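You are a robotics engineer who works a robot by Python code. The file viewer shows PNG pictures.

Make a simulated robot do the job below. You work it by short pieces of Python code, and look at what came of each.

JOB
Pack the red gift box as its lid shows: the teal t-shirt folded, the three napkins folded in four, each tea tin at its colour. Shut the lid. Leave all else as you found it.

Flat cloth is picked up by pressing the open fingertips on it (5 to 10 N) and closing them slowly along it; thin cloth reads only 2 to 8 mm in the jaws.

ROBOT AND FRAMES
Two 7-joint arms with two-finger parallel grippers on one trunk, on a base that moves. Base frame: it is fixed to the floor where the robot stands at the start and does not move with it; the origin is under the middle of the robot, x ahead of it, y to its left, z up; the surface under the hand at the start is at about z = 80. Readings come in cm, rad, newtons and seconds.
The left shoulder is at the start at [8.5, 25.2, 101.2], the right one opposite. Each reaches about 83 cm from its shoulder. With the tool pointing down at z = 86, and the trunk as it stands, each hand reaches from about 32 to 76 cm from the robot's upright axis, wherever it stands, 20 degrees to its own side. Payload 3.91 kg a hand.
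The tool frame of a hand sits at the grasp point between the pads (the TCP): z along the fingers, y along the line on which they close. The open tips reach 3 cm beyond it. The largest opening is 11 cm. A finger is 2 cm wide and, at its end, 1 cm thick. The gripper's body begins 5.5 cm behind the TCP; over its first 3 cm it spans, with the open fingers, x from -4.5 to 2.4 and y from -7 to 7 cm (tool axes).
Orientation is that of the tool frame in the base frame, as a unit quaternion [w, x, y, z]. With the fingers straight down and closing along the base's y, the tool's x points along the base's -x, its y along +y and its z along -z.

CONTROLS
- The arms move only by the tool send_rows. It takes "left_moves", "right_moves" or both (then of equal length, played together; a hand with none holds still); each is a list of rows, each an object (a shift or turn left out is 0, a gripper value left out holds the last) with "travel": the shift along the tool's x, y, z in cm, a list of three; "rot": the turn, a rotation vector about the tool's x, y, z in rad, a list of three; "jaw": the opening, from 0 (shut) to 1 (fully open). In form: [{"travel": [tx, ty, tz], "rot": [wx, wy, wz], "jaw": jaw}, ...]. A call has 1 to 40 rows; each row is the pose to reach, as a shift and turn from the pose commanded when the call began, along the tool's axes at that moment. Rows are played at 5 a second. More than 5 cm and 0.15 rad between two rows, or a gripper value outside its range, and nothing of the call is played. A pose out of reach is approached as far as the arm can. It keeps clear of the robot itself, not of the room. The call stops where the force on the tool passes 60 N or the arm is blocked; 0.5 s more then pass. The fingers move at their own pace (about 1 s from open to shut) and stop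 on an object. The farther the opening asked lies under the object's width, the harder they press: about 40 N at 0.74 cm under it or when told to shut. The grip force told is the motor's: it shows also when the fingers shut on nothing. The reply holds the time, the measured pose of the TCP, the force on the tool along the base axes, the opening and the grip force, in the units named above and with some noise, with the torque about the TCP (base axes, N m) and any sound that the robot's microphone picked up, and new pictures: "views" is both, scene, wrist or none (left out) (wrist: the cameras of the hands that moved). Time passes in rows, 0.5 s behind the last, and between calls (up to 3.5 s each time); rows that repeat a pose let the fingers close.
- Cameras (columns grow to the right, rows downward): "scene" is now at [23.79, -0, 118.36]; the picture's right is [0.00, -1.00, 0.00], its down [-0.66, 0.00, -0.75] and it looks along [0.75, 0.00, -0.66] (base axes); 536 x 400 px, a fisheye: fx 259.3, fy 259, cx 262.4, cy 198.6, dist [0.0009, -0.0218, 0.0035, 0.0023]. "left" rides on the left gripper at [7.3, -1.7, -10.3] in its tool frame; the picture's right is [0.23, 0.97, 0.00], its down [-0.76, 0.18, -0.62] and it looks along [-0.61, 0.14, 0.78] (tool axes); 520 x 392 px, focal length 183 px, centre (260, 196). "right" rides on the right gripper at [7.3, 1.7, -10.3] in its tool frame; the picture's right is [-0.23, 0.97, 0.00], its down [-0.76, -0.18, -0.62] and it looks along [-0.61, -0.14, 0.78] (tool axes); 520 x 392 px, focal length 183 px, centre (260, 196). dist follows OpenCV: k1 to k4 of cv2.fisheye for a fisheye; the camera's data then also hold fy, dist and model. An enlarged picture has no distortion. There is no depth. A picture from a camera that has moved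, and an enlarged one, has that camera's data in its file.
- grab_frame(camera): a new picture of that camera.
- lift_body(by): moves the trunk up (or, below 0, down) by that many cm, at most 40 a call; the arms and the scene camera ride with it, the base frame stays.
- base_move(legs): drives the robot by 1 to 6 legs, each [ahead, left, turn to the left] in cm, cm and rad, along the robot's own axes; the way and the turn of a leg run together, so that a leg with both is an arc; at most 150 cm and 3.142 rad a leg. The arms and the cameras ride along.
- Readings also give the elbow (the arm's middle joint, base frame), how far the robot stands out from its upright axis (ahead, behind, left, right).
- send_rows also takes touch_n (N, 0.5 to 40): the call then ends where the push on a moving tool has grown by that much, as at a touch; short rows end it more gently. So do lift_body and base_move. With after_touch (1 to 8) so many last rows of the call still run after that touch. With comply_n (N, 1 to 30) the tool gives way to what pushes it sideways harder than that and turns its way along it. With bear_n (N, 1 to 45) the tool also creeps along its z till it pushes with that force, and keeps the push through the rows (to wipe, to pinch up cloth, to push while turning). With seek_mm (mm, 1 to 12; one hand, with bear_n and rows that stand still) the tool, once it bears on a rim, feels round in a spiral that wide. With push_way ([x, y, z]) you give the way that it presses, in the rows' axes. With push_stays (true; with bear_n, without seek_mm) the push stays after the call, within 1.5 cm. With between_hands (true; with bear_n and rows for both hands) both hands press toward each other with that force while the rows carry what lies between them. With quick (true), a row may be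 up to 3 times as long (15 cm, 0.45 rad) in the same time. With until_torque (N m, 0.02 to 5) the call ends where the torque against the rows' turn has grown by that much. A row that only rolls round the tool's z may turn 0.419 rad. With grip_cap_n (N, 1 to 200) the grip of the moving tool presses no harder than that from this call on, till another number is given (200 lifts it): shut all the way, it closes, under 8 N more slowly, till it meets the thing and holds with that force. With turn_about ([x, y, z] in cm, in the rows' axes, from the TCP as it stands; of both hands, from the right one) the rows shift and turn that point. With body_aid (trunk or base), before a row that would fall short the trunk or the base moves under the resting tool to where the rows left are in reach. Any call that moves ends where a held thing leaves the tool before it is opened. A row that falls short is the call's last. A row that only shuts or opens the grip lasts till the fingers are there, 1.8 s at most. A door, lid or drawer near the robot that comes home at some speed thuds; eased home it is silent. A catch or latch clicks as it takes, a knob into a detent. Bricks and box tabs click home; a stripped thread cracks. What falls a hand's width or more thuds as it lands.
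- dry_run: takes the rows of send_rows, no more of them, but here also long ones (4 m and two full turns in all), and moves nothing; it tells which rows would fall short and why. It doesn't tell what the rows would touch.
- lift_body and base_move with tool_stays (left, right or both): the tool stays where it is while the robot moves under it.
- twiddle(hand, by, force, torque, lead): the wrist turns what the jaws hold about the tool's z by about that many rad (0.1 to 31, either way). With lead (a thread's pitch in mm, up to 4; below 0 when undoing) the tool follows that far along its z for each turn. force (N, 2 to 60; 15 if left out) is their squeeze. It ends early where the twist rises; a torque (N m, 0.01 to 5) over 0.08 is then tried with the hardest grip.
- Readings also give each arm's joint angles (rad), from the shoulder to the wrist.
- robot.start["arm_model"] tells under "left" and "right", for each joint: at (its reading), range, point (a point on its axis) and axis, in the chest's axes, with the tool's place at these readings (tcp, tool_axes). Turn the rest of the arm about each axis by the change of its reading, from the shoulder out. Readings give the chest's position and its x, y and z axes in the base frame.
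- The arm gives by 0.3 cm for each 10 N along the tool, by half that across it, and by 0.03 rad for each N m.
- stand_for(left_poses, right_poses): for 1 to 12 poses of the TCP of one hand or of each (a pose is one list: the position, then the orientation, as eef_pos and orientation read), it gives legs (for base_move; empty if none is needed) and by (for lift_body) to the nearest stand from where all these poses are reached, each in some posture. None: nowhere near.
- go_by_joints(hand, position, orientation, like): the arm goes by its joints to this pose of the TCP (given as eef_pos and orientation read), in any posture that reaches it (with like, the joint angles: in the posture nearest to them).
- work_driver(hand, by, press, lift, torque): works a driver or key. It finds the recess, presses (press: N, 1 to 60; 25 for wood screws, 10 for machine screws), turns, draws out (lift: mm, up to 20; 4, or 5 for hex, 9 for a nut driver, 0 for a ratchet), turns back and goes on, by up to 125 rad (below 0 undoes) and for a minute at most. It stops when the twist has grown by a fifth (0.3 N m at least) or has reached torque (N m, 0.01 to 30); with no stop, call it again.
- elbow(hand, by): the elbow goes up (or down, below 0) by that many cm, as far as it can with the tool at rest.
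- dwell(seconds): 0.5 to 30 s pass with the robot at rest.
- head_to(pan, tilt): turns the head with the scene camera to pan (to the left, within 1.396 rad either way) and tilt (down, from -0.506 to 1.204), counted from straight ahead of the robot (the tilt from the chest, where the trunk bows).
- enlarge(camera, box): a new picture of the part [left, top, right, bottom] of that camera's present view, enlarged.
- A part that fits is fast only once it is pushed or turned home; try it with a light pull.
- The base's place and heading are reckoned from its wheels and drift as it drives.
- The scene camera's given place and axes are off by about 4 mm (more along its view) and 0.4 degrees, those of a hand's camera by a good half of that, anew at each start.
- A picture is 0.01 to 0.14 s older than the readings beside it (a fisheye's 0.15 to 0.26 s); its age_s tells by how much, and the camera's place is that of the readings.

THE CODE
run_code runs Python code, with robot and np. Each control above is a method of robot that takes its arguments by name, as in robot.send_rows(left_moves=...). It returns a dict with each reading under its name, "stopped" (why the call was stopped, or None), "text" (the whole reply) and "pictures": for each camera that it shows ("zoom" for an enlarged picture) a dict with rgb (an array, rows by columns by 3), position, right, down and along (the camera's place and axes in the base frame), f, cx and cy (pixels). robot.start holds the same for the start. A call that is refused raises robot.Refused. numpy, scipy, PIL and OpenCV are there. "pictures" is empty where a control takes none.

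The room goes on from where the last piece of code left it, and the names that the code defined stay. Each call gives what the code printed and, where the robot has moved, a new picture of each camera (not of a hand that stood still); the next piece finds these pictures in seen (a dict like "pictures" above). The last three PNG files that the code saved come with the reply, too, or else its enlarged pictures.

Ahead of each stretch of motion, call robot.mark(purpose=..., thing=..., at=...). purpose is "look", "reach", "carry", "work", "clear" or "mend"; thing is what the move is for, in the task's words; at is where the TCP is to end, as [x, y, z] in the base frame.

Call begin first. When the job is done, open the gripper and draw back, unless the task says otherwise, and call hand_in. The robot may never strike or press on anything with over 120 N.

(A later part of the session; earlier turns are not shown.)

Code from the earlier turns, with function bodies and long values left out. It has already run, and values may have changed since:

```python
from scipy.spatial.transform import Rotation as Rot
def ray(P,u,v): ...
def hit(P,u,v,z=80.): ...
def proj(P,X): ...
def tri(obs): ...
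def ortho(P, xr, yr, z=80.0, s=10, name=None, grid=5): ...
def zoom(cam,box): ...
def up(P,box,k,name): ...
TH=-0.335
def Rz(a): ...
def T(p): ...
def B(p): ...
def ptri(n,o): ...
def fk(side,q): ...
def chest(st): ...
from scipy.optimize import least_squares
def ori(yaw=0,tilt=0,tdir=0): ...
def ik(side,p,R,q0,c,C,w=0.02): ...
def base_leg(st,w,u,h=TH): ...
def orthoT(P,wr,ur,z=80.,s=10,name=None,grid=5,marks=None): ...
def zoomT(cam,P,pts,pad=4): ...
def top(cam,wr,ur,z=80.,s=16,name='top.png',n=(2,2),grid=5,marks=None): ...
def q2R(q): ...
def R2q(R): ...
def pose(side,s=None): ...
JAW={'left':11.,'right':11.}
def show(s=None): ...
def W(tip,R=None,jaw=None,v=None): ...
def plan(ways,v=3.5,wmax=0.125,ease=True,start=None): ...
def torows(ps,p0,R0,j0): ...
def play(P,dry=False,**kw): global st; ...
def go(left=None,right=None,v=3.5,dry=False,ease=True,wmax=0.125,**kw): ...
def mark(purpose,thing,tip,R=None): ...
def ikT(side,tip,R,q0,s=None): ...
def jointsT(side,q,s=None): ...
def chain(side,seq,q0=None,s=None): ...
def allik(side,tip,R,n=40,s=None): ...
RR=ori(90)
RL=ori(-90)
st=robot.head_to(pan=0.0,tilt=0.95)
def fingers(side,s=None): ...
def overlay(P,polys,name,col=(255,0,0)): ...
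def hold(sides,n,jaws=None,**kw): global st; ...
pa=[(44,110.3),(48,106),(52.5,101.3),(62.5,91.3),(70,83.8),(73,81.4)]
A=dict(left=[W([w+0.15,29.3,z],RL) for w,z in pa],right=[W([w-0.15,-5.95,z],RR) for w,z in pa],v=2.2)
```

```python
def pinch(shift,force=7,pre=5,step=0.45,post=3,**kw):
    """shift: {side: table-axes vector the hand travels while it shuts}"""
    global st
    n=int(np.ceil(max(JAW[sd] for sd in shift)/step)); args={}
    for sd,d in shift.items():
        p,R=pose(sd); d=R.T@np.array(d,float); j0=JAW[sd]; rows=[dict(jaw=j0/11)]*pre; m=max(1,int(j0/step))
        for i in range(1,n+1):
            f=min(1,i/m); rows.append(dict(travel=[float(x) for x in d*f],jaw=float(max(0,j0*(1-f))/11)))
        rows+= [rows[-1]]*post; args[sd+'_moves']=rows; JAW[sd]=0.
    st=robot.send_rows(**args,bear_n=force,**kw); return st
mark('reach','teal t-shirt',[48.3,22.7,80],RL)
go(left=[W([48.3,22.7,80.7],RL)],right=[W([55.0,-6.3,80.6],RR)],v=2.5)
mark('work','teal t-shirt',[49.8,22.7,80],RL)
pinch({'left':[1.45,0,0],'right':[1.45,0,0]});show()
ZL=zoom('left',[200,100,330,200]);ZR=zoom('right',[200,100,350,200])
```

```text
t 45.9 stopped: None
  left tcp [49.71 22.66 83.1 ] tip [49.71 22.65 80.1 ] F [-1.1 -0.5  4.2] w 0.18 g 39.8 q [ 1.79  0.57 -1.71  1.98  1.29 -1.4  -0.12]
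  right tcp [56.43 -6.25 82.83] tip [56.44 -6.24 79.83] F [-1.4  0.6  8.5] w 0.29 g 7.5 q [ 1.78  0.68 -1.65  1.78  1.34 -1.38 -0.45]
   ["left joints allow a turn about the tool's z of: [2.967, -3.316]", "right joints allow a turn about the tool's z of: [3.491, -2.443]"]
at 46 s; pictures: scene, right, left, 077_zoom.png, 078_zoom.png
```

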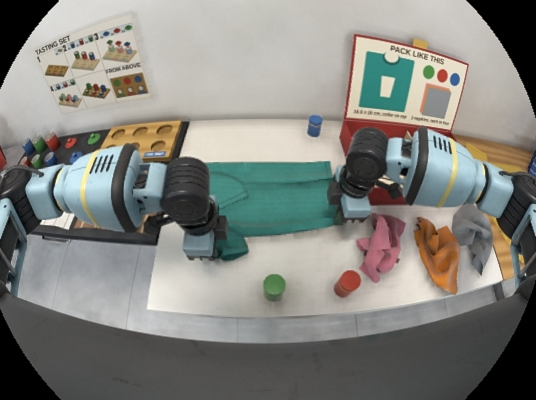

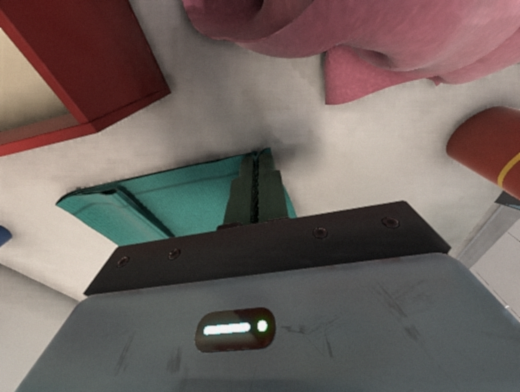

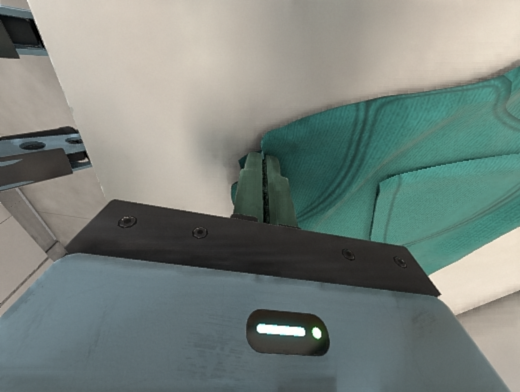

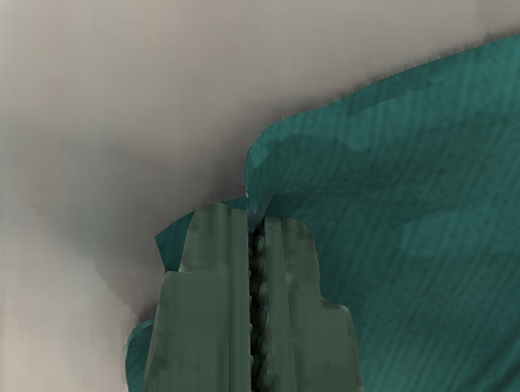

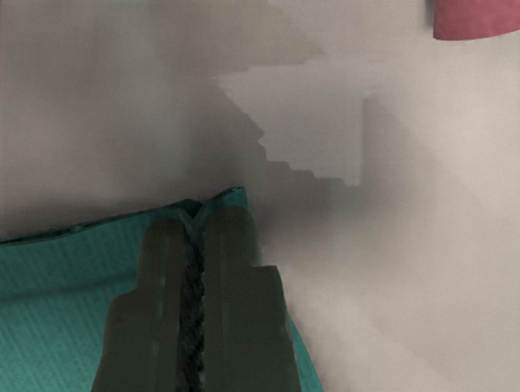

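```python
mark('work','teal t-shirt',[69,22.7,81.8],ori(-90,10,180))
A=dict(left=[W([51.8,22.7,85],ori(-90,2,180)),W([59,22.7,88.6],ori(-90,5,180)),W([65.8,22.7,86],ori(-90,8,180)),W([69,22.7,81.9],ori(-90,10,180))],
       right=[W([56.8,-6.25,82],ori(90,5,180)),W([58.8,-6.25,83.2],ori(90,13,180)),W([61,-6.25,82.7],ori(90,20,180)),W([62,-6.25,81.6],ori(90,25,180))],v=1.8)
go(**A,dry=True);go(**A);show()
PS=top('scene',(40,82),(-14,40),z=80.5,s=18,n=(2,2))
ZL=zoom('left',[160,80,360,220]);ZR=zoom('right',[160,100,350,220])
```

```text
every row is in reach
t 49.8 stopped: None
  left tcp [69.55 22.75 84.53] tip [69.03 22.75 81.57] F [-0.6 -0.1  0.4] w 0.18 g 40.4 q [ 1.82  0.16 -1.58  0.81  1.56 -1.55 -0.91]
  right tcp [63.3  -6.28 83.95] tip [62.03 -6.29 81.23] F [ 0.   0.2 -0.1] w 0.29 g 6.5 q [ 1.79  0.34 -1.59  0.98  1.7  -1.73 -0.93]
   ["left joints allow a turn about the tool's z of: [2.094, -3.84]", "right joints allow a turn about the tool's z of: [4.014, -1.92]"]
at 50 s; pictures: scene, right, left, top.png
```

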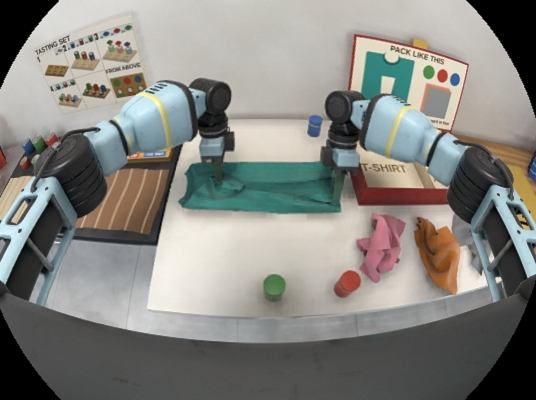

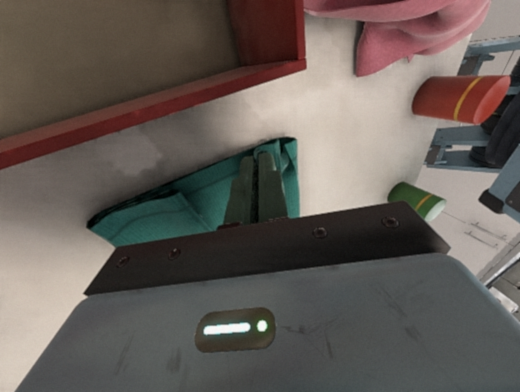

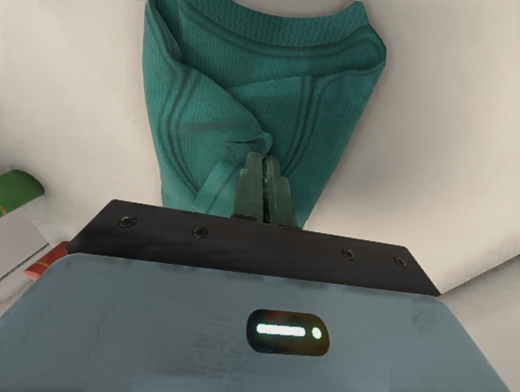

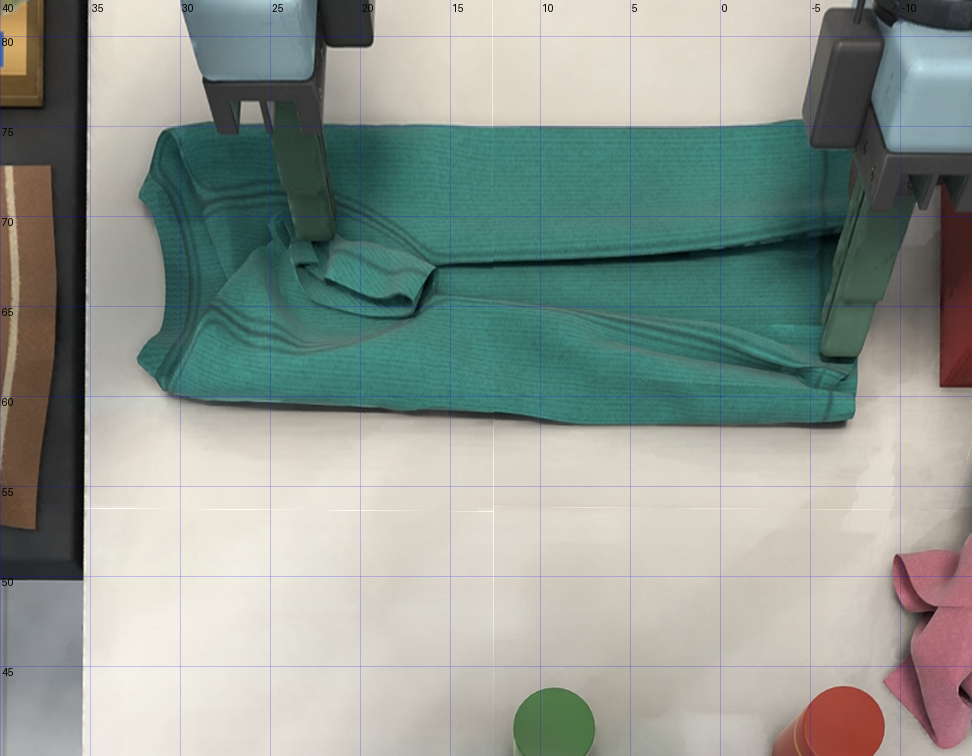

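```python
mark('clear','teal t-shirt',[71,27,92],ori(-70))
go(left=[W([70.2,22.7,81.7],None,2.4,v=0.35),W([71.6,22.7,83],ori(-90,5,180),3.2,v=1.0),W([72,23.5,87],ori(-85),v=2.5),W([71,27,92],ori(-70))],
   right=[W([63.4,-6.25,81.3],None,2.4,v=0.35),W([65.4,-6.25,82.3],ori(90,18,180),3.2,v=1.0),W([65.5,-5.5,87],ori(85,5,180),v=2.5),W([61,-2,92],ori(70))],v=3.5);show()
PS=top('scene',(50,82),(-14,40),z=80.5,s=18,n=(1,2))
L3=robot.grab_frame(camera='left')['pictures']['left'];R3=robot.grab_frame(camera='right')['pictures']['right']
```

```text
t 52.9 stopped: None
  left tcp [70.99 26.96 95.09] tip [71.   26.98 92.09] F [-0.2 -0.1  0.1] w 3.2 g 0.0 q [ 2.    0.37 -1.56  1.12  1.54 -1.57 -0.46]
  right tcp [61.04 -2.02 95.02] tip [61.03 -2.02 92.02] F [ 0.   0.2 -0.2] w 3.24 g 0.0 q [ 1.99  0.54 -1.56  1.63  1.55 -1.57 -0.13]
   ["left joints allow a turn about the tool's z of: [2.443, -3.491]", "right joints allow a turn about the tool's z of: [3.142, -2.793]"]
at 53 s; pictures: scene, right, left, top.png
```

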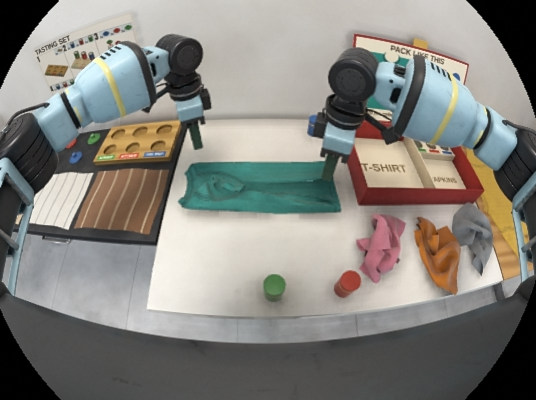

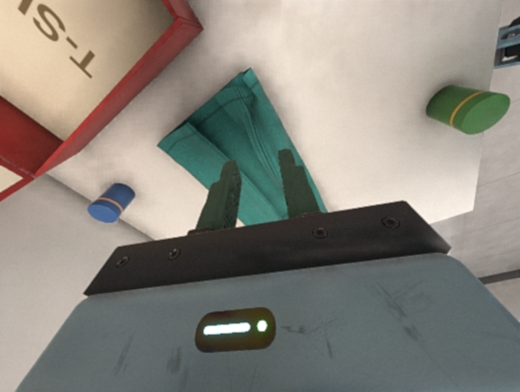

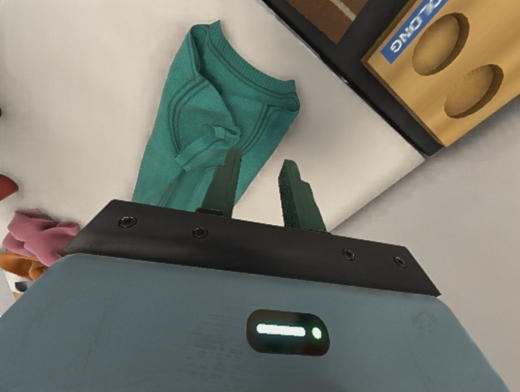

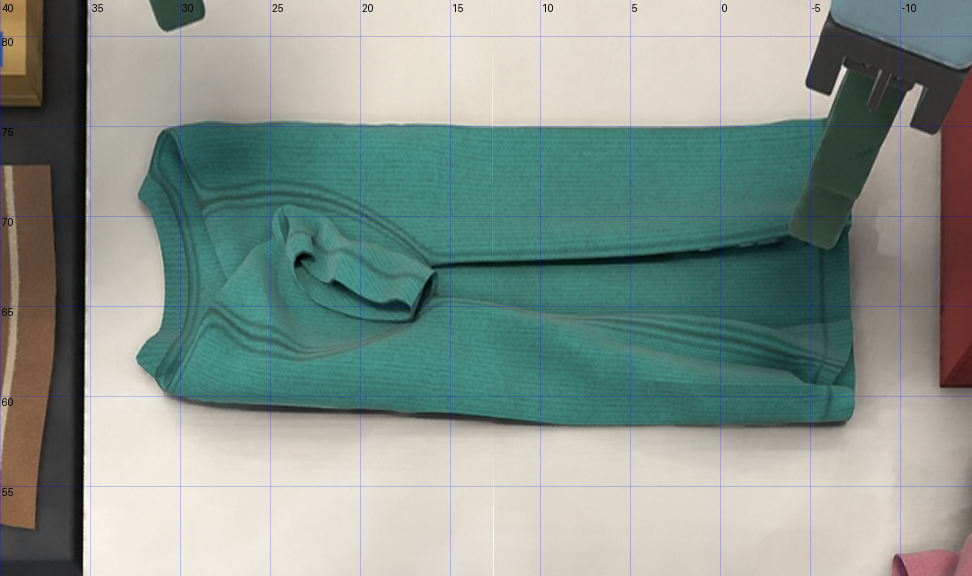

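```python
Z=zoom('scene',[175,155,260,220]);Z=zoom('left',[150,10,310,190]);Z=zoom('right',[150,60,330,220])
```

```text
at 53 s; pictures: 097_zoom.png, 098_zoom.png, 099_zoom.png
```

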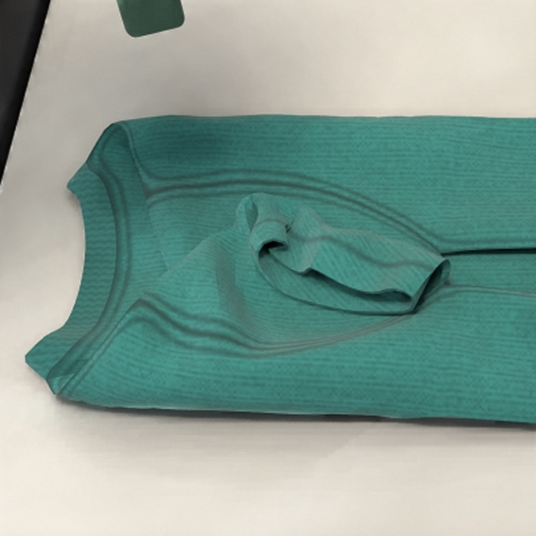

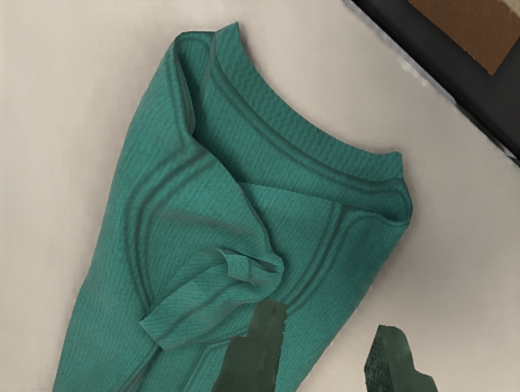

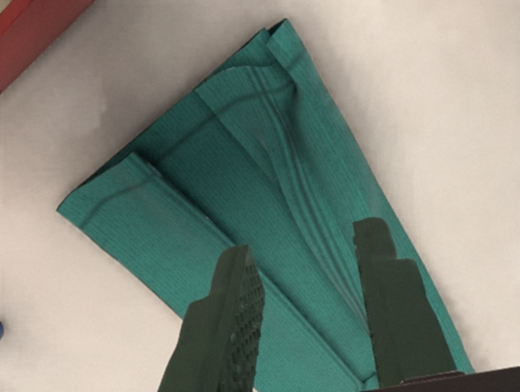

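```python
CAMT={'left':(np.array([7.3,-1.7,-10.3]),np.array([[0.23,0.97,0],[-0.76,0.18,-0.62],[-0.61,0.14,0.78]])),'right':(np.array([7.3,1.7,-10.3]),np.array([[-0.23,0.97,0],[-0.76,-0.18,-0.62],[-0.61,-0.14,0.78]]))}
def vcam(side,p,R):
    o,A=CAMT[side]; M=Rz(TH)@R
    return dict(position=B(np.array(p)+R@o),right=M@A[0],down=M@A[1],along=M@A[2],f=182.8,cx=260,cy=196)
VL=vcam('left',[41.91,29.38,115.72],ori(-90))
def symm(P,a,b,uc=11.9):
    def f(x): return np.r_[proj(P,B([x[0],uc+x[1],x[2]]))[0]-a,proj(P,B([x[0],uc-x[1],x[2]]))[0]-b]
    s=least_squares(f,[20,8,90]);return s.x.round(1),s.fun.round(0)
print('belly',symm(VL,(92,60),(118,160)),'knee?',symm(VL,(200,72),(199,130)))
def segd(a0,a1,b0,b1):
    t=np.linspace(0,1,15)[:,None];A=a0+(a1-a0)*t;Bb=b0+(b1-b0)*t
    return np.linalg.norm(A[:,None]-Bb[None],axis=2).min()
def caps(side,q,s=None):
    c,C=chest(s or st); p,R,pts,ax=fk(side,q); p=T(C@p+c);R=Rz(-TH)@C@R;J=(pts@C.T+c)@Rz(TH)
    sg=-1 if side=='left' else 1
    return [('up',J[1],J[3],6),('fore',J[3],J[5],5.3),('wr',J[5],p+R@[0,0,-10],4.5),('body',p+R@[-1,-4,-8.5],p+R@[-1,4,-8.5],3.6),('cam',p+R@[7.3,1.7*sg-1,-11],p+R@[7.3,1.7*sg+1,-11],2.6)]
def clearance(ql,qr,s=None):
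    return min((round(segd(a[1],a[2],b[1],b[2])-a[3]-b[3],1),a[0],b[0]) for a in caps('left',ql,s) for b in caps('right',qr,s))
def shifted(w,u,dz=0):
    s=dict(st); x,y,a=st['robot x, y, heading']; s['chest position']=np.array(st['chest position'])+B([w,u,dz])-np.array([x,y,0]); return s
def chain2(seq,s=None,ql=None,qr=None):
    ql=np.array(ql if ql is not None else st['left_joint angles']);qr=np.array(qr if qr is not None else st['right_joint angles'])
    for (tl,Rl),(tr,Rr) in seq:
        ql,el=ikT('left',tl,Rl,ql,s);qr,er=ikT('right',tr,Rr,qr,s)
        print(np.round(tl),np.round(tr),'err %.1f %.1f'%(el,er),clearance(ql,qr,s),ql.round(1),qr.round(1))
for bw,bu in((16,6),(16,2)):
  for yf,tf,tn in((0,0,25),(-180,0,25),(-180,10,30)):
    print('base',bw,bu,'far yaw',yf,tf,tn)
    seq=[(([72,20,92],ori(yf/2)),([61,-3,92],ori(30)))]+[(([73,u,z],ori(yf,tf,0)),([61,u,z],ori(0,tn,0))) for u,z in((-4.2,80),(12,95),(28,83))]
    chain2(seq,shifted(bw,bu))
```

```text
belly (array([ 0.7, 13.7, 70.8]), array([-1.,  0.,  1., -0.])) knee? (array([17.5, 12.3, 34. ]), array([ 0.,  0., -0., -0.]))
base 16 6 far yaw 0 0 25
[72 20 92] [61 -3 92] err 0.0 0.0 (np.float64(11.0), 'cam', 'body') [ 2.   0.5 -1.5  1.5  1.5 -1.6  1. ] [ 2.   0.5 -1.6  1.9  1.5 -1.6  0.9]
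[73. -4. 80.] [61. -4. 80.] err 0.0 0.0 (np.float64(3.0), 'cam', 'body') [ 1.8 -0.3 -1.6  0.5  1.4 -1.4  0.9] [ 1.6  0.6 -1.7  2.1  0.7 -1.5  1.6]
[73 12 95] [61 12 95] err 0.0 0.0 (np.float64(3.0), 'cam', 'body') [ 2.   0.3 -1.5  1.3  1.6 -1.6  1. ] [ 1.9  0.1 -1.4  1.9  1.  -1.8  1.7]
[73 28 83] [61 28 83] err 0.0 2.0 (np.float64(3.1), 'cam', 'body') [ 1.9  0.6 -1.6  1.4  1.5 -1.4  0.8] [ 1.6 -0.4 -1.6  1.3  0.7 -1.6  1.6]
base 16 6 far yaw -180 0 25
[72 20 92] [61 -3 92] err 0.0 0.0 (np.float64(12.6), 'body', 'body') [ 2.   0.5 -1.6  1.5  1.5 -1.6 -0.6] [ 2.   0.5 -1.6  1.9  1.5 -1.6  0.9]
[73. -4. 80.] [61. -4. 80.] err 0.0 0.0 (np.float64(5.4), 'fore', 'fore') [ 1.8 -0.3 -1.7  0.5  1.5 -1.4 -2.3] [ 1.6  0.6 -1.7  2.1  0.7 -1.5  1.6]
[73 12 95] [61 12 95] err 0.0 0.0 (np.float64(6.2), 'fore', 'body') [ 2.   0.3 -1.6  1.3  1.6 -1.6 -2.1] [ 1.9  0.1 -1.4  1.9  1.  -1.8  1.7]
[73 28 83] [61 28 83] err 0.0 2.0 (np.float64(6.1), 'fore', 'fore') [ 1.9  0.6 -1.6  1.4  1.5 -1.4 -2.3] [ 1.6 -0.4 -1.6  1.3  0.7 -1.6  1.6]
base 16 6 far yaw -180 10 30
[72 20 92] [61 -3 92] err 0.0 0.0 (np.float64(12.6), 'body', 'body') [ 2.   0.5 -1.6  1.5  1.5 -1.6 -0.6] [ 2.   0.5 -1.6  1.9  1.5 -1.6  0.9]
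[73. -4. 80.] [61. -4. 80.] err 0.0 0.0 (np.float64(6.4), 'fore', 'fore') [ 1.8 -0.2 -1.8  0.9  1.4 -1.3 -2. ] [ 1.6  0.6 -1.7  2.2  0.6 -1.5  1.6]
[73 12 95] [61 12 95] err 0.0 0.0 (np.float64(6.0), 'fore', 'body') [ 2.1  0.3 -1.6  1.5  1.5 -1.5 -2. ] [ 1.8  0.  -1.4  1.9  0.9 -1.8  1.7]
[73 28 83] [61 28 83] err 0.0 1.9 (np.float64(6.1), 'fore', 'fore') [ 1.9  0.7 -1.8  1.6  1.3 -1.2 -2.2] [ 1.6 -0.4 -1.6  1.3  0.6 -1.6  1.6]
base 16 2 far yaw 0 0 25
[72 20 92] [61 -3 92] err 0.0 0.0 (np.float64(11.0), 'cam', 'body') [ 2.   0.6 -1.5  1.5  1.5 -1.6  0.9] [ 2.   0.4 -1.6  1.8  1.5 -1.6  0.9]
[73. -4. 80.] [61. -4. 80.] err 0.0 0.0 (np.float64(3.0), 'cam', 'body') [ 1.8 -0.1 -1.6  0.8  1.4 -1.4  1. ] [ 1.7  0.4 -1.7  2.   0.7 -1.5  1.7]
[73 12 95] [61 12 95] err 0.0 0.0 (np.float64(3.0), 'cam', 'body') [ 2.   0.4 -1.5  1.4  1.6 -1.6  1. ] [ 1.9 -0.1 -1.5  1.7  1.  -1.8  1.7]
[73 28 83] [61 28 83] err 0.0 5.3 (np.float64(3.3), 'cam', 'body') [ 1.8  0.7 -1.6  1.5  1.5 -1.4  0.8] [ 1.6 -0.4 -1.6  1.3  0.7 -1.5  1.6]
base 16 2 far yaw -180 0 25
[72 20 92] [61 -3 92] err 0.0 0.0 (np.float64(12.6), 'body', 'body') [ 2.   0.6 -1.6  1.5  1.5 -1.6 -0.6] [ 2.   0.4 -1.6  1.8  1.5 -1.6  0.9]
[73. -4. 80.] [61. -4. 80.] err 0.0 0.0 (np.float64(6.5), 'fore', 'fore') [ 1.8 -0.1 -1.7  0.8  1.5 -1.4 -2.2] [ 1.7  0.4 -1.7  2.   0.7 -1.5  1.7]
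[73 12 95] [61 12 95] err 0.0 0.0 (np.float64(5.9), 'fore', 'body') [ 2.1  0.4 -1.6  1.4  1.6 -1.6 -2.1] [ 1.9 -0.1 -1.5  1.7  1.  -1.8  1.7]
[73 28 83] [61 28 83] err 0.0 5.3 (np.float64(8.1), 'body', 'body') [ 1.9  0.7 -1.7  1.5  1.5 -1.4 -2.4] [ 1.6 -0.4 -1.6  1.3  0.7 -1.5  1.6]
base 16 2 far yaw -180 10 30
[72 20 92] [61 -3 92] err 0.0 0.0 (np.float64(12.6), 'body', 'body') [ 2.   0.6 -1.6  1.5  1.5 -1.6 -0.6] [ 2.   0.4 -1.6  1.8  1.5 -1.6  0.9]
[73. -4. 80.] [61. -4. 80.] err 0.0 0.0 (np.float64(6.7), 'body', 'body') [ 1.9 -0.1 -1.8  1.1  1.3 -1.3 -1.9] [ 1.6  0.4 -1.7  2.1  0.6 -1.5  1.7]
[73 12 95] [61 12 95] err 0.0 0.0 (np.float64(5.9), 'fore', 'body') [ 2.1  0.4 -1.6  1.6  1.5 -1.5 -2. ] [ 1.9 -0.1 -1.5  1.8  0.9 -1.8  1.7]
[73 28 83] [61 28 83] err 0.0 5.3 (np.float64(6.9), 'body', 'body') [ 1.9  0.8 -1.8  1.6  1.4 -1.2 -2.2] [ 1.6 -0.4 -1.6  1.3  0.6 -1.5  1.6]
at 53 s; pictures: none, as the robot has not moved
```

```python
def shifted(w,u,dh=0,dz=0):
    s=dict(st); x,y,a=st['robot x, y, heading']; Rr=Rz(TH+dh-a); o=np.array([x,y,0])
    s['chest position']=Rr@(np.array(st['chest position'])-o)+B([w,u,dz]); s['chest axes']=(Rr@np.array(st['chest axes']).T).T; return s
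for bw,bu,dh in((18,9,0),(19,14,-0.2),(20,18,-0.3)):
    print('base',bw,bu,dh)
    seq=[(([72,20,92],ori(-90)),([61,-3,92],ori(30)))]+[(([73,u,z],ori(-180,tf,0)),([61,u,z],ori(0,22,0))) for u,z,tf in((-5,80,8),(12,95,5),(27.5,83,0),(15,80,0))]
    chain2(seq,shifted(bw,bu,dh))
```

```text
base 18 9 0
[72 20 92] [61 -3 92] err 0.0 0.0 (np.float64(12.6), 'body', 'body') [ 2.   0.4 -1.6  1.5  1.5 -1.6 -0.5] [ 2.   0.6 -1.6  2.   1.5 -1.6  0.9]
[73 -5 80] [61 -5 80] err 0.0 0.0 (np.float64(4.2), 'fore', 'fore') [ 1.8 -0.3 -1.7  0.7  1.4 -1.3 -2. ] [ 1.6  0.7 -1.7  2.2  0.7 -1.5  1.6]
[73 12 95] [61 12 95] err 0.0 0.0 (np.float64(5.7), 'fore', 'fore') [ 2.1  0.2 -1.6  1.4  1.6 -1.5 -2. ] [ 1.9  0.2 -1.4  2.   1.1 -1.8  1.7]
[73. 28. 83.] [61. 28. 83.] err 0.0 0.0 (np.float64(5.2), 'fore', 'fore') [ 1.9  0.6 -1.7  1.5  1.5 -1.4 -2.2] [ 1.7 -0.3 -1.6  1.4  0.9 -1.6  1.7]
[73 15 80] [61 15 80] err 0.0 0.0 (np.float64(6.7), 'fore', 'fore') [ 1.8  0.3 -1.7  1.3  1.5 -1.4 -2.1] [ 1.7  0.1 -1.7  1.8  0.8 -1.6  1.8]
base 19 14 -0.2
[72 20 92] [61 -3 92] err 0.0 0.0 (np.float64(12.6), 'body', 'body') [ 2.   0.6 -1.6  1.7  1.5 -1.6 -0.3] [ 2.   0.5 -1.6  1.9  1.5 -1.6  0.7]
[73 -5 80] [61 -5 80] err 0.0 0.0 (np.float64(5.6), 'body', 'body') [ 1.8 -0.2 -1.8  0.9  1.4 -1.3 -1.8] [ 1.6  0.6 -1.6  2.1  0.8 -1.4  1.4]
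[73 12 95] [61 12 95] err 0.0 0.0 (np.float64(6.2), 'body', 'body') [ 2.1  0.4 -1.6  1.6  1.6 -1.5 -1.7] [ 1.9  0.1 -1.4  2.   1.1 -1.8  1.6]
[73. 28. 83.] [61. 28. 83.] err 0.0 0.0 (np.float64(7.2), 'body', 'body') [ 1.9  0.8 -1.7  1.8  1.5 -1.3 -2. ] [ 1.6 -0.4 -1.6  1.4  0.8 -1.6  1.5]
[73 15 80] [61 15 80] err 0.0 0.0 (np.float64(7.2), 'body', 'body') [ 1.9  0.4 -1.7  1.5  1.4 -1.3 -1.8] [ 1.6  0.  -1.6  1.8  0.7 -1.6  1.5]
base 20 18 -0.3
[72 20 92] [61 -3 92] err 0.0 0.0 (np.float64(12.6), 'body', 'body') [ 2.   0.7 -1.6  1.8  1.5 -1.6 -0.1] [ 2.   0.5 -1.6  1.9  1.5 -1.6  0.6]
[73 -5 80] [61 -5 80] err 0.0 0.0 (np.float64(5.6), 'body', 'body') [ 1.8 -0.1 -1.8  0.9  1.4 -1.3 -1.7] [ 1.6  0.6 -1.6  2.1  0.8 -1.4  1.2]
[73 12 95] [61 12 95] err 0.0 0.0 (np.float64(6.2), 'body', 'body') [ 2.1  0.4 -1.6  1.7  1.6 -1.5 -1.6] [ 1.9  0.1 -1.4  2.   1.1 -1.7  1.5]
[73. 28. 83.] [61. 28. 83.] err 0.0 0.0 (np.float64(7.2), 'body', 'body') [ 1.9  0.9 -1.8  1.9  1.4 -1.3 -1.8] [ 1.6 -0.3 -1.6  1.5  0.8 -1.6  1.5]
[73 15 80] [61 15 80] err 0.0 0.0 (np.float64(7.2), 'body', 'body') [ 1.9  0.5 -1.7  1.6  1.4 -1.3 -1.7] [ 1.6  0.  -1.7  1.8  0.8 -1.5  1.5]
at 53 s; pictures: none, as the robot has not moved
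```

```python
RF=ori(-180,6,0);RN=ori(0,22,0)
mark('reach','teal t-shirt',[73,-4.8,86],RF)
leg=base_leg(st,19.5,9,TH);print(leg)
st=robot.base_move(legs=[leg],tool_stays='both');show();print(T([*st['robot x, y, heading'][:2],0]),st['robot x, y, heading'][2])
PS=top('scene',(50,82),(-14,40),z=80.5,s=18,n=(1,2))
A=dict(left=[W([72.5,16,91],ori(-115,2,0)),W([72.8,2,89],ori(-160,5,0)),W([72.8,-4.8,85.5],RF)],right=[W([60,-3,90.5],ori(40,9,0)),W([60.3,-4.3,88],ori(12,18,0)),W([60.6,-4.8,85.5],RN)],v=4)
go(**A,dry=True)
```

```text
[11.105804374807215, -2.813512184518507, 0.008999999999999952]
t 55.9 stopped: None
  left tcp [70.91 26.86 95.09] tip [70.9  26.88 92.09] F [-0.2  0.3 -0.1] w 3.2 g 0.0 q [ 2.01  0.65 -1.58  1.72  1.56 -1.56 -0.16]
  right tcp [60.91 -2.07 95.02] tip [60.89 -2.07 92.02] F [-0.2  0.  -0.3] w 3.24 g 0.1 q [ 1.99  0.6  -1.57  2.05  1.55 -1.57  0.24]
[19.45882023  8.85998394  0.        ] -0.334
every row is in reach
at 56 s; pictures: scene, top.png
```

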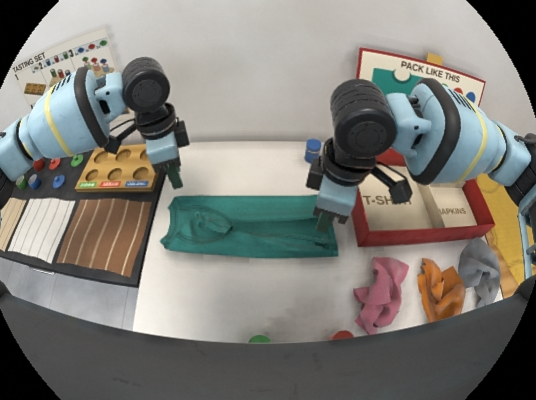

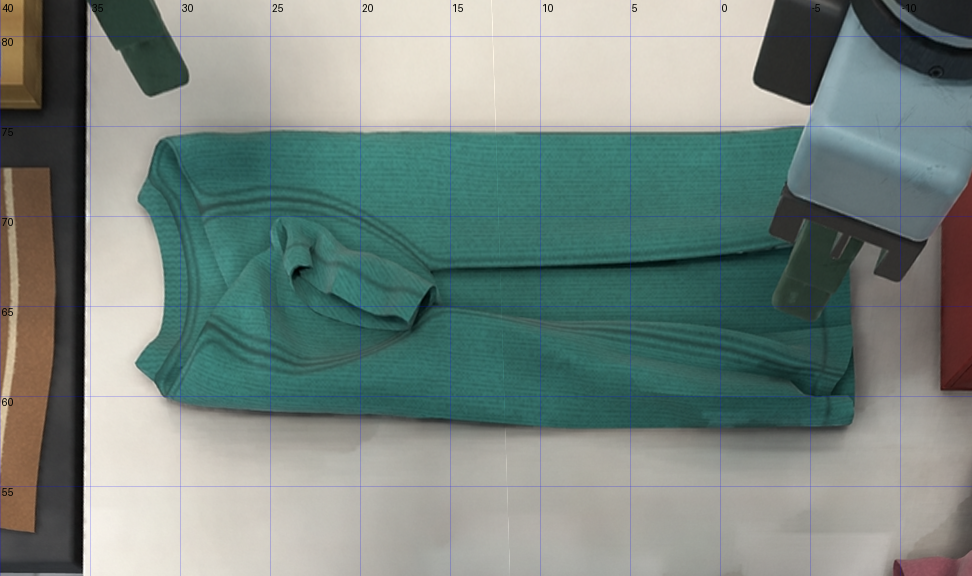

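```python
mark('reach','teal t-shirt',[72.8,-4.8,85],RF)
A=dict(left=[W([72.5,16,91],ori(-115,2,0)),W([72.8,2,89],ori(-160,5,0),4.2),W([72.8,-4.8,85],RF)],right=[W([60,-3,90.5],ori(40,9,0)),W([60.3,-4.3,88],ori(12,18,0),4.2),W([60.6,-4.8,85],RN)],v=4)
go(**A);show()
PL=top('left',(56,80),(-14,4),z=80.5,s=25,name='tl.png',n=(1,1),grid=2)
PR=top('right',(54,78),(-14,4),z=80.5,s=25,name='tr.png',n=(1,1),grid=2)
```

```text
t 60.0 stopped: None
  left tcp [72.5  -4.77 87.96] tip [72.81 -4.76 84.98] F [-0.1  0.4  0.1] w 4.21 g 0.1 q [ 1.89 -0.28 -1.66  0.89  1.41 -1.42 -1.95]
  right tcp [59.49 -4.87 87.72] tip [60.61 -4.87 84.94] F [-0.2  0.  -0.2] w 4.25 g 0.1 q [ 1.75  0.71 -1.65  2.33  0.87 -1.55  1.64]
   ["left joints allow a turn about the tool's z of: [1.047, -4.887]", "right joints allow a turn about the tool's z of: [1.92, -5.236]"]
at 60 s; pictures: scene, right, left, tl.png, tr.png
```

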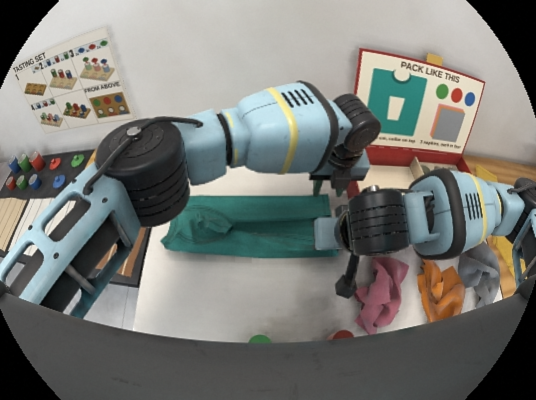

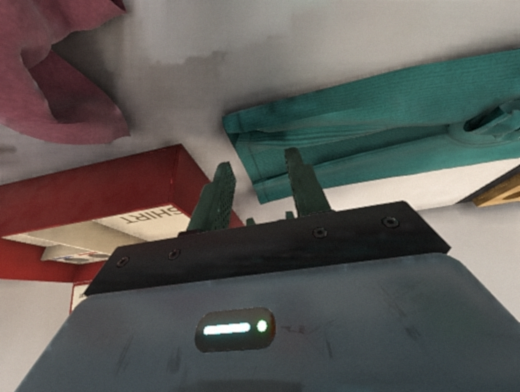

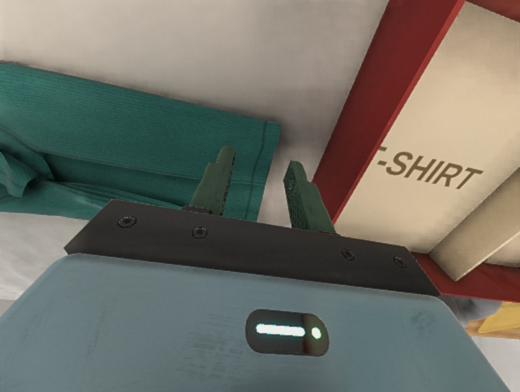

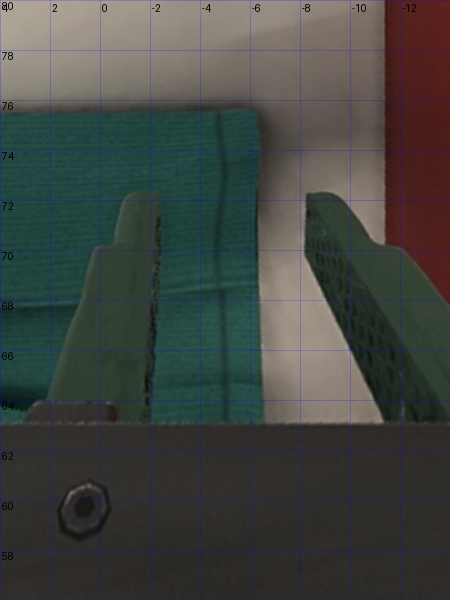

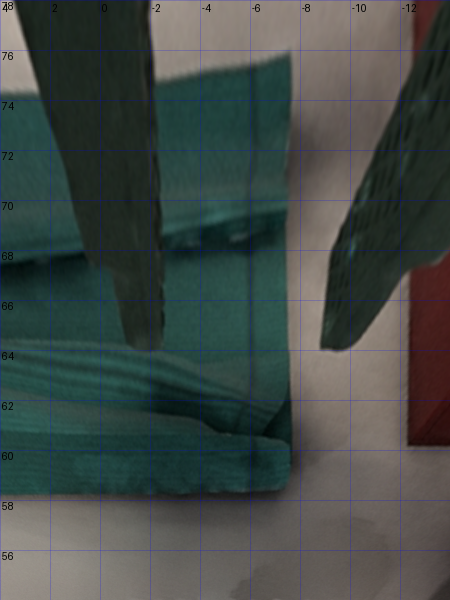

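```python
mark('reach','teal t-shirt',[73.4,-3.5,80],RF)
go(left=[W([73.3,-3.5,81.0],RF)],right=[W([60.8,-4.7,81.2],RN)],v=2.2)
mark('work','teal t-shirt',[73.4,-1.6,80],RF)
pinch({'left':[0,1.9,0],'right':[0,1.9,0]},force=8,pre=6,post=4);show()
ZL=zoom('left',[190,100,340,210]);ZR=zoom('right',[190,100,340,210])
```

```text
t 65.4 stopped: None
  left tcp [73.04 -1.83 83.4 ] tip [73.37 -1.85 80.42] F [-0.6 -1.7  8. ] w 0.65 g 14.5 q [ 1.83 -0.19 -1.71  0.96  1.38 -1.33 -1.94]
  right tcp [60.17 -2.73 83.2 ] tip [61.31 -2.74 80.42] F [-0.  -2.   8.4] w 0.65 g 15.5 q [ 1.67  0.63 -1.7   2.22  0.76 -1.51  1.66]
   ["left joints allow a turn about the tool's z of: [1.047, -5.061]", "right joints allow a turn about the tool's z of: [2.793, -5.236]"]
at 65 s; pictures: scene, right, left, 114_zoom.png, 115_zoom.png
```

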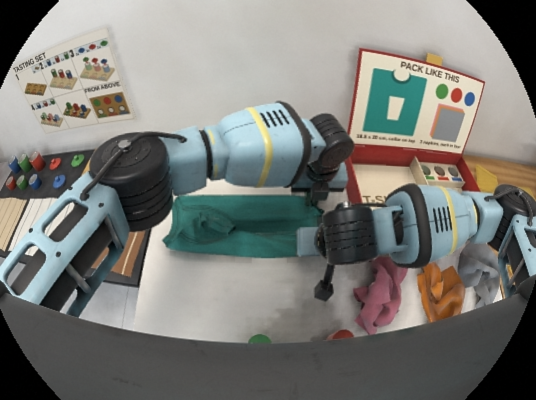

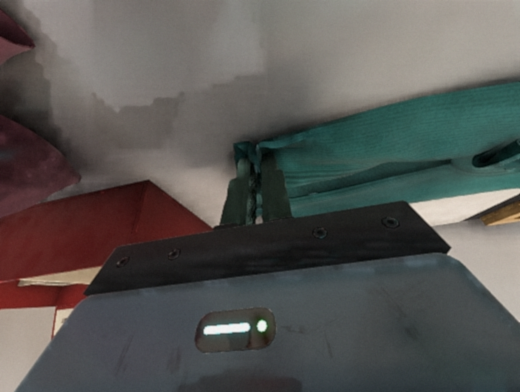

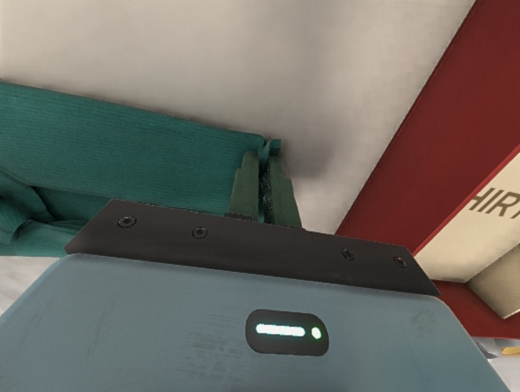

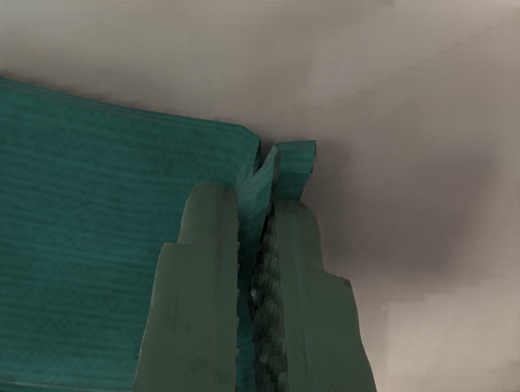

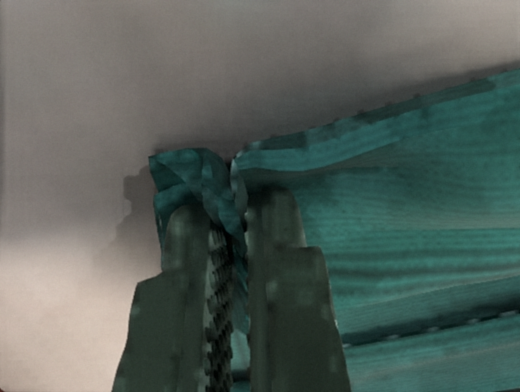

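```python
mark('work','teal t-shirt',[73.6,26.9,82.6],ori(-180,2,0))
pa=[(2.0,86.3),(7.5,91.5),(14.4,93.5),(21.5,91.5),(26.3,87),(28.7,82.7)]
A=dict(left=[W([73.35+0.2*s/28.7,-1.7+s,z],ori(-180,6-4*s/28.7,0)) for s,z in pa],right=[W([61.3+0.2*s/28.7,-2.75+s,z],ori(0,22-4*s/28.7,0)) for s,z in pa],v=2.4)
go(**A,dry=True);go(**A);show()
PS=top('scene',(50,82),(0,40),z=81,s=22,n=(1,1))
ZL=zoom('left',[150,80,400,230]);ZR=zoom('right',[100,80,350,230])
```

```text
every row is in reach
t 69.7 stopped: None
  left tcp [73.5  27.18 85.51] tip [73.59 27.2  82.51] F [-0.9  0.   0.4] w 0.65 g 14.5 q [ 1.88  0.6  -1.68  1.58  1.42 -1.38 -2.14]
  right tcp [60.57 25.97 85.26] tip [61.49 25.97 82.4 ] F [ 0.6 -0.2  0.7] w 0.47 g 39.8 q [ 1.73 -0.26 -1.66  1.41  0.99 -1.56  1.7 ]
   ["left joints allow a turn about the tool's z of: [0.873, -5.236]", "right joints allow a turn about the tool's z of: [1.571, -1.92]"]
at 70 s; pictures: scene, right, left, top.png
```

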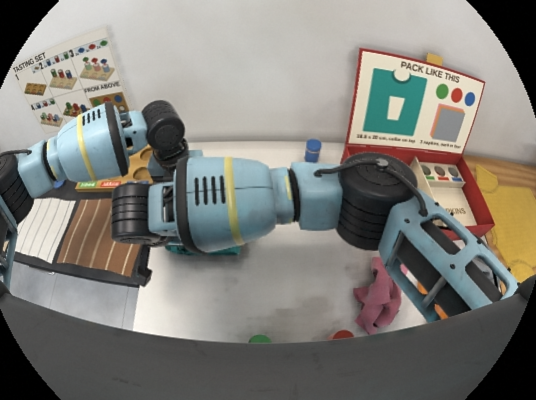

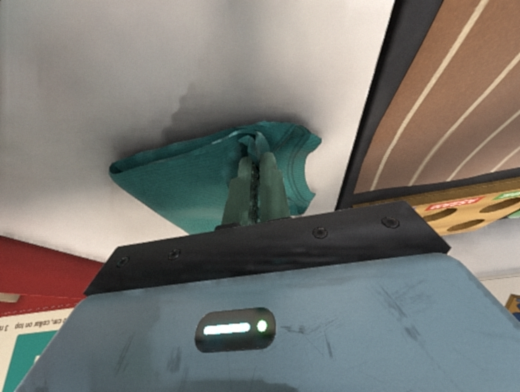

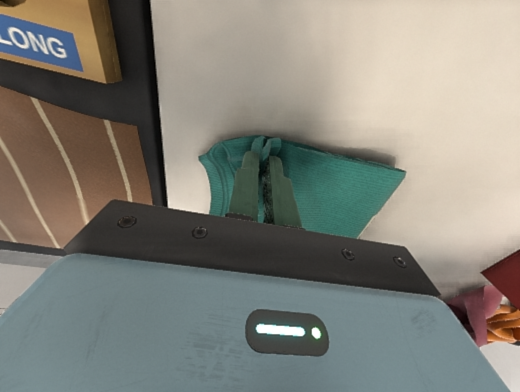

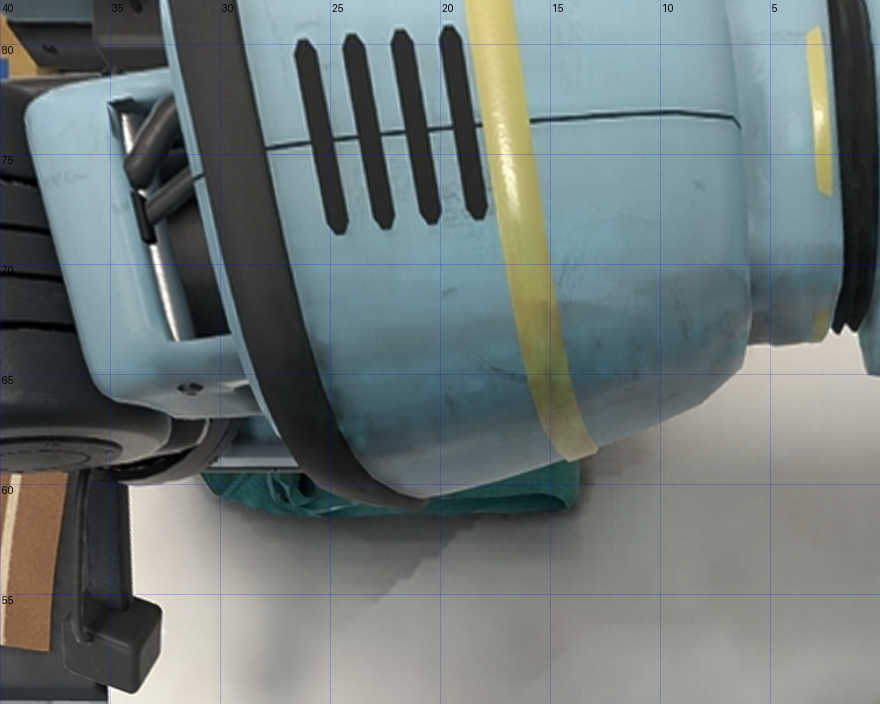

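```python
PL=top('left',(58,80),(8,38),z=80.8,s=25,name='tl.png',n=(1,1),grid=2)
PR=top('right',(54,78),(8,38),z=80.8,s=25,name='tr.png',n=(1,1),grid=2)
```

```text
at 70 s; pictures: tl.png, tr.png
```

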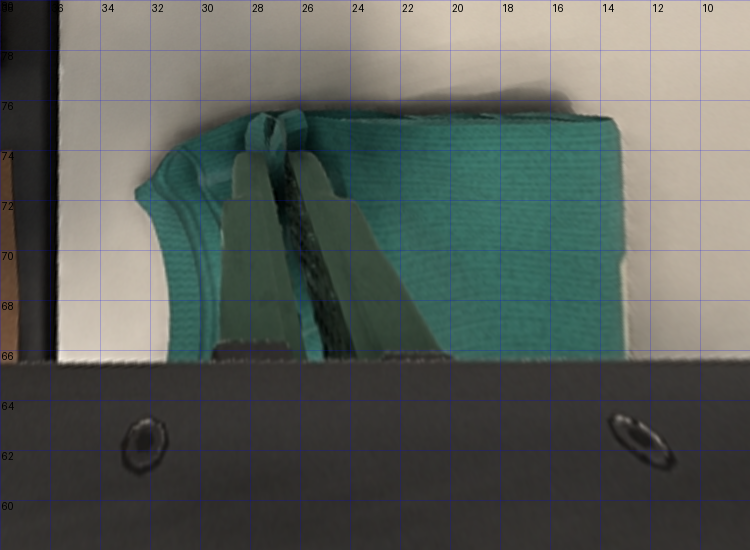

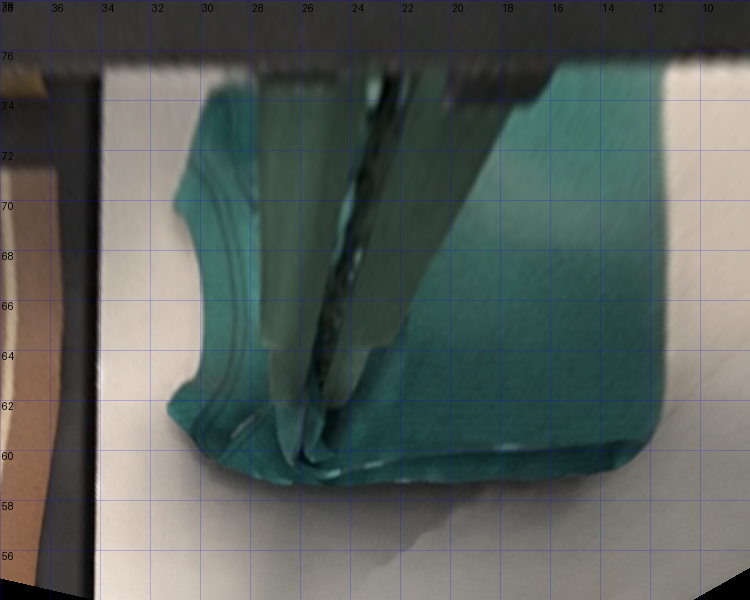

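```python
def tilt2(yaw,tw=0,tu=0):
    """fingers lean toward +w by tw and toward +u by tu (deg)"""
    return Rot.from_rotvec([np.radians(tu),0,0]).as_matrix()@Rot.from_rotvec([0,-np.radians(tw),0]).as_matrix()@ori(yaw)
print(tilt2(0,20,8)[:,2])
RF=tilt2(-180,0,8);RN=tilt2(0,19,8)
mark('clear','teal t-shirt',[73.6,28,88],RF)
A=dict(left=[W([73.6,28.0,82.5],None,2.6,v=0.3),W([73.6,29,84],None,3.8,v=1.2),W([73.6,27,88],tilt2(-180,1,2),4.6,v=2.5),W([73.5,18.5,88.5],tilt2(-180,0,6)),W([73.4,14.7,86],RF)],
       right=[W([61.5,26.8,82.4],None,2.6,v=0.3),W([61.5,27.8,84],None,3.8,v=1.2),W([61.4,25.8,88],tilt2(0,18,2),4.6,v=2.5),W([61.2,17.3,88.5],tilt2(0,19,6)),W([61.2,13.5,86],RN)],v=3.5)
go(**A,dry=True);go(**A);show()
PL=top('left',(60,80),(8,38),z=81.2,s=25,name='tl.png',n=(1,1),grid=2)
PR=top('right',(54,78),(8,38),z=81.2,s=25,name='tr.png',n=(1,1),grid=2)
```

```text
[ 0.34202014  0.13077994 -0.9305476 ]
every row is in reach
t 72.7 stopped: None
  left tcp [73.37 14.27 88.98] tip [73.37 14.68 86.01] F [-0.   0.4  0.4] w 4.64 g 0.0 q [ 1.95  0.21 -1.68  1.36  1.47 -1.56 -1.98]
  right tcp [60.16 13.03 88.78] tip [61.13 13.43 85.97] F [ 0.2 -0.  -0.4] w 4.57 g 0.1 q [ 1.74  0.21 -1.58  1.99  0.95 -1.55  1.8 ]
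   ["left joints allow a turn about the tool's z of: [0.873, -5.061]", "right joints allow a turn about the tool's z of: [1.745, -5.236]"]
at 73 s; pictures: scene, right, left, tl.png, tr.png
```

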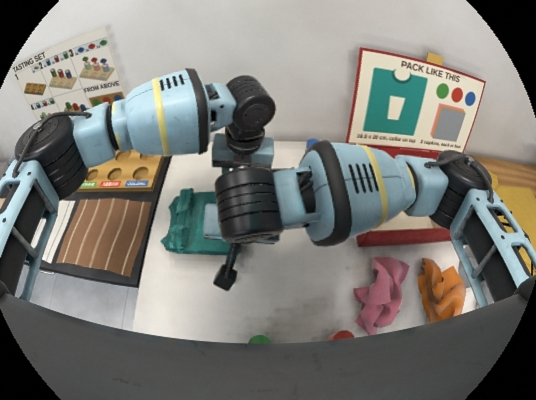

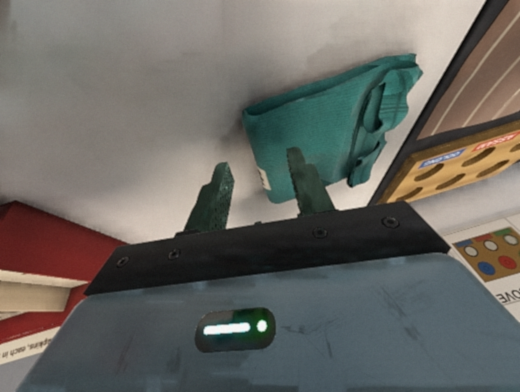

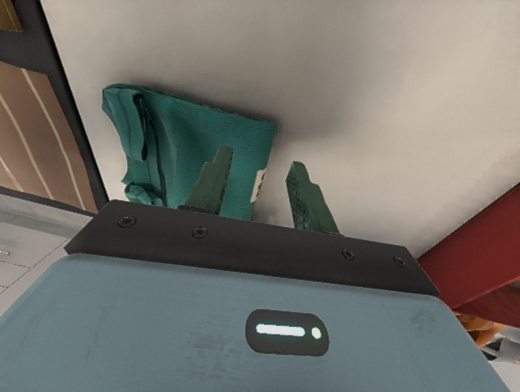

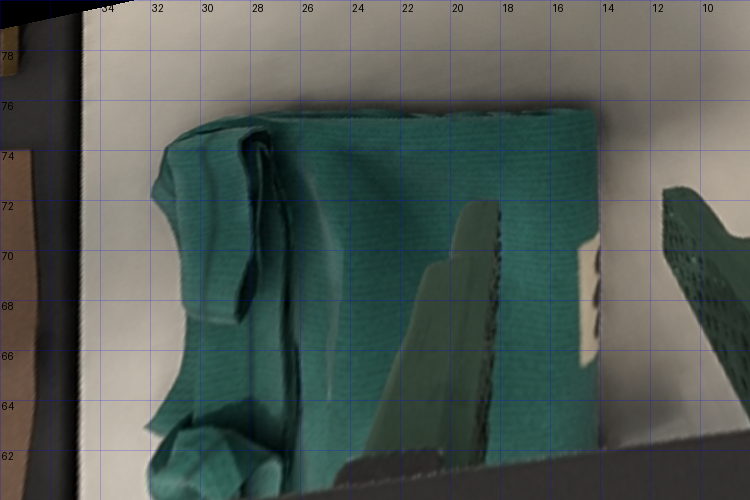

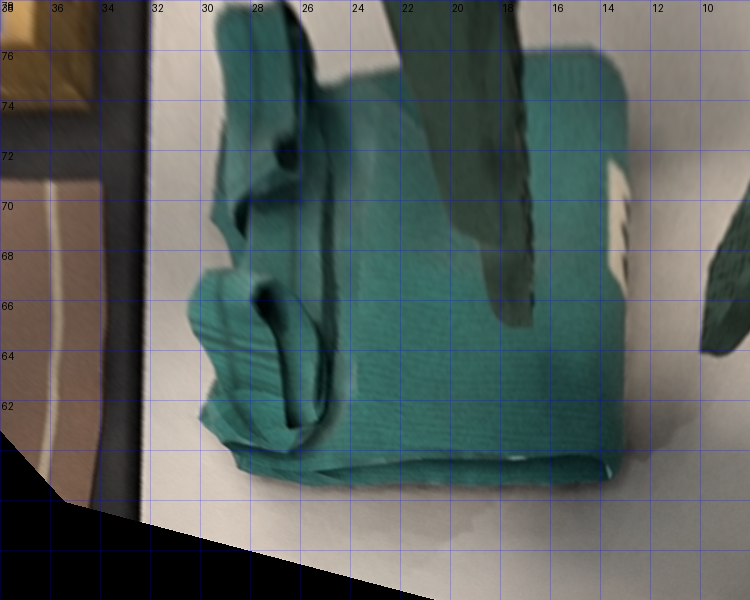

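```python
mark('reach','teal t-shirt',[73.3,14.2,80.5],RF)
go(left=[W([73.3,14.2,81.2],RF)],right=[W([60.8,13.2,81.4],RN)],v=2.2)
mark('work','teal t-shirt',[73.3,16.0,80.5],RF)
pinch({'left':[0,1.8,0],'right':[0,1.8,0]},force=8,pre=6,post=4);show()
ZL=zoom('left',[190,100,340,210]);ZR=zoom('right',[190,100,340,210])
```

```text
t 78.4 stopped: None
  left tcp [73.34 15.64 83.63] tip [73.36 16.07 80.66] F [-0.9 -1.4  8.1] w 0.68 g 17.8 q [ 1.86  0.22 -1.71  1.34  1.39 -1.49 -2.  ]
  right tcp [60.27 14.78 83.17] tip [61.27 15.18 80.37] F [ 0.7 -1.4  7.3] w 0.68 g 10.9 q [ 1.65  0.16 -1.66  1.88  0.83 -1.47  1.78]
   ["left joints allow a turn about the tool's z of: [0.873, -5.236]", "right joints allow a turn about the tool's z of: [2.094, -4.189]"]
at 78 s; pictures: scene, right, left, 137_zoom.png, 138_zoom.png
```

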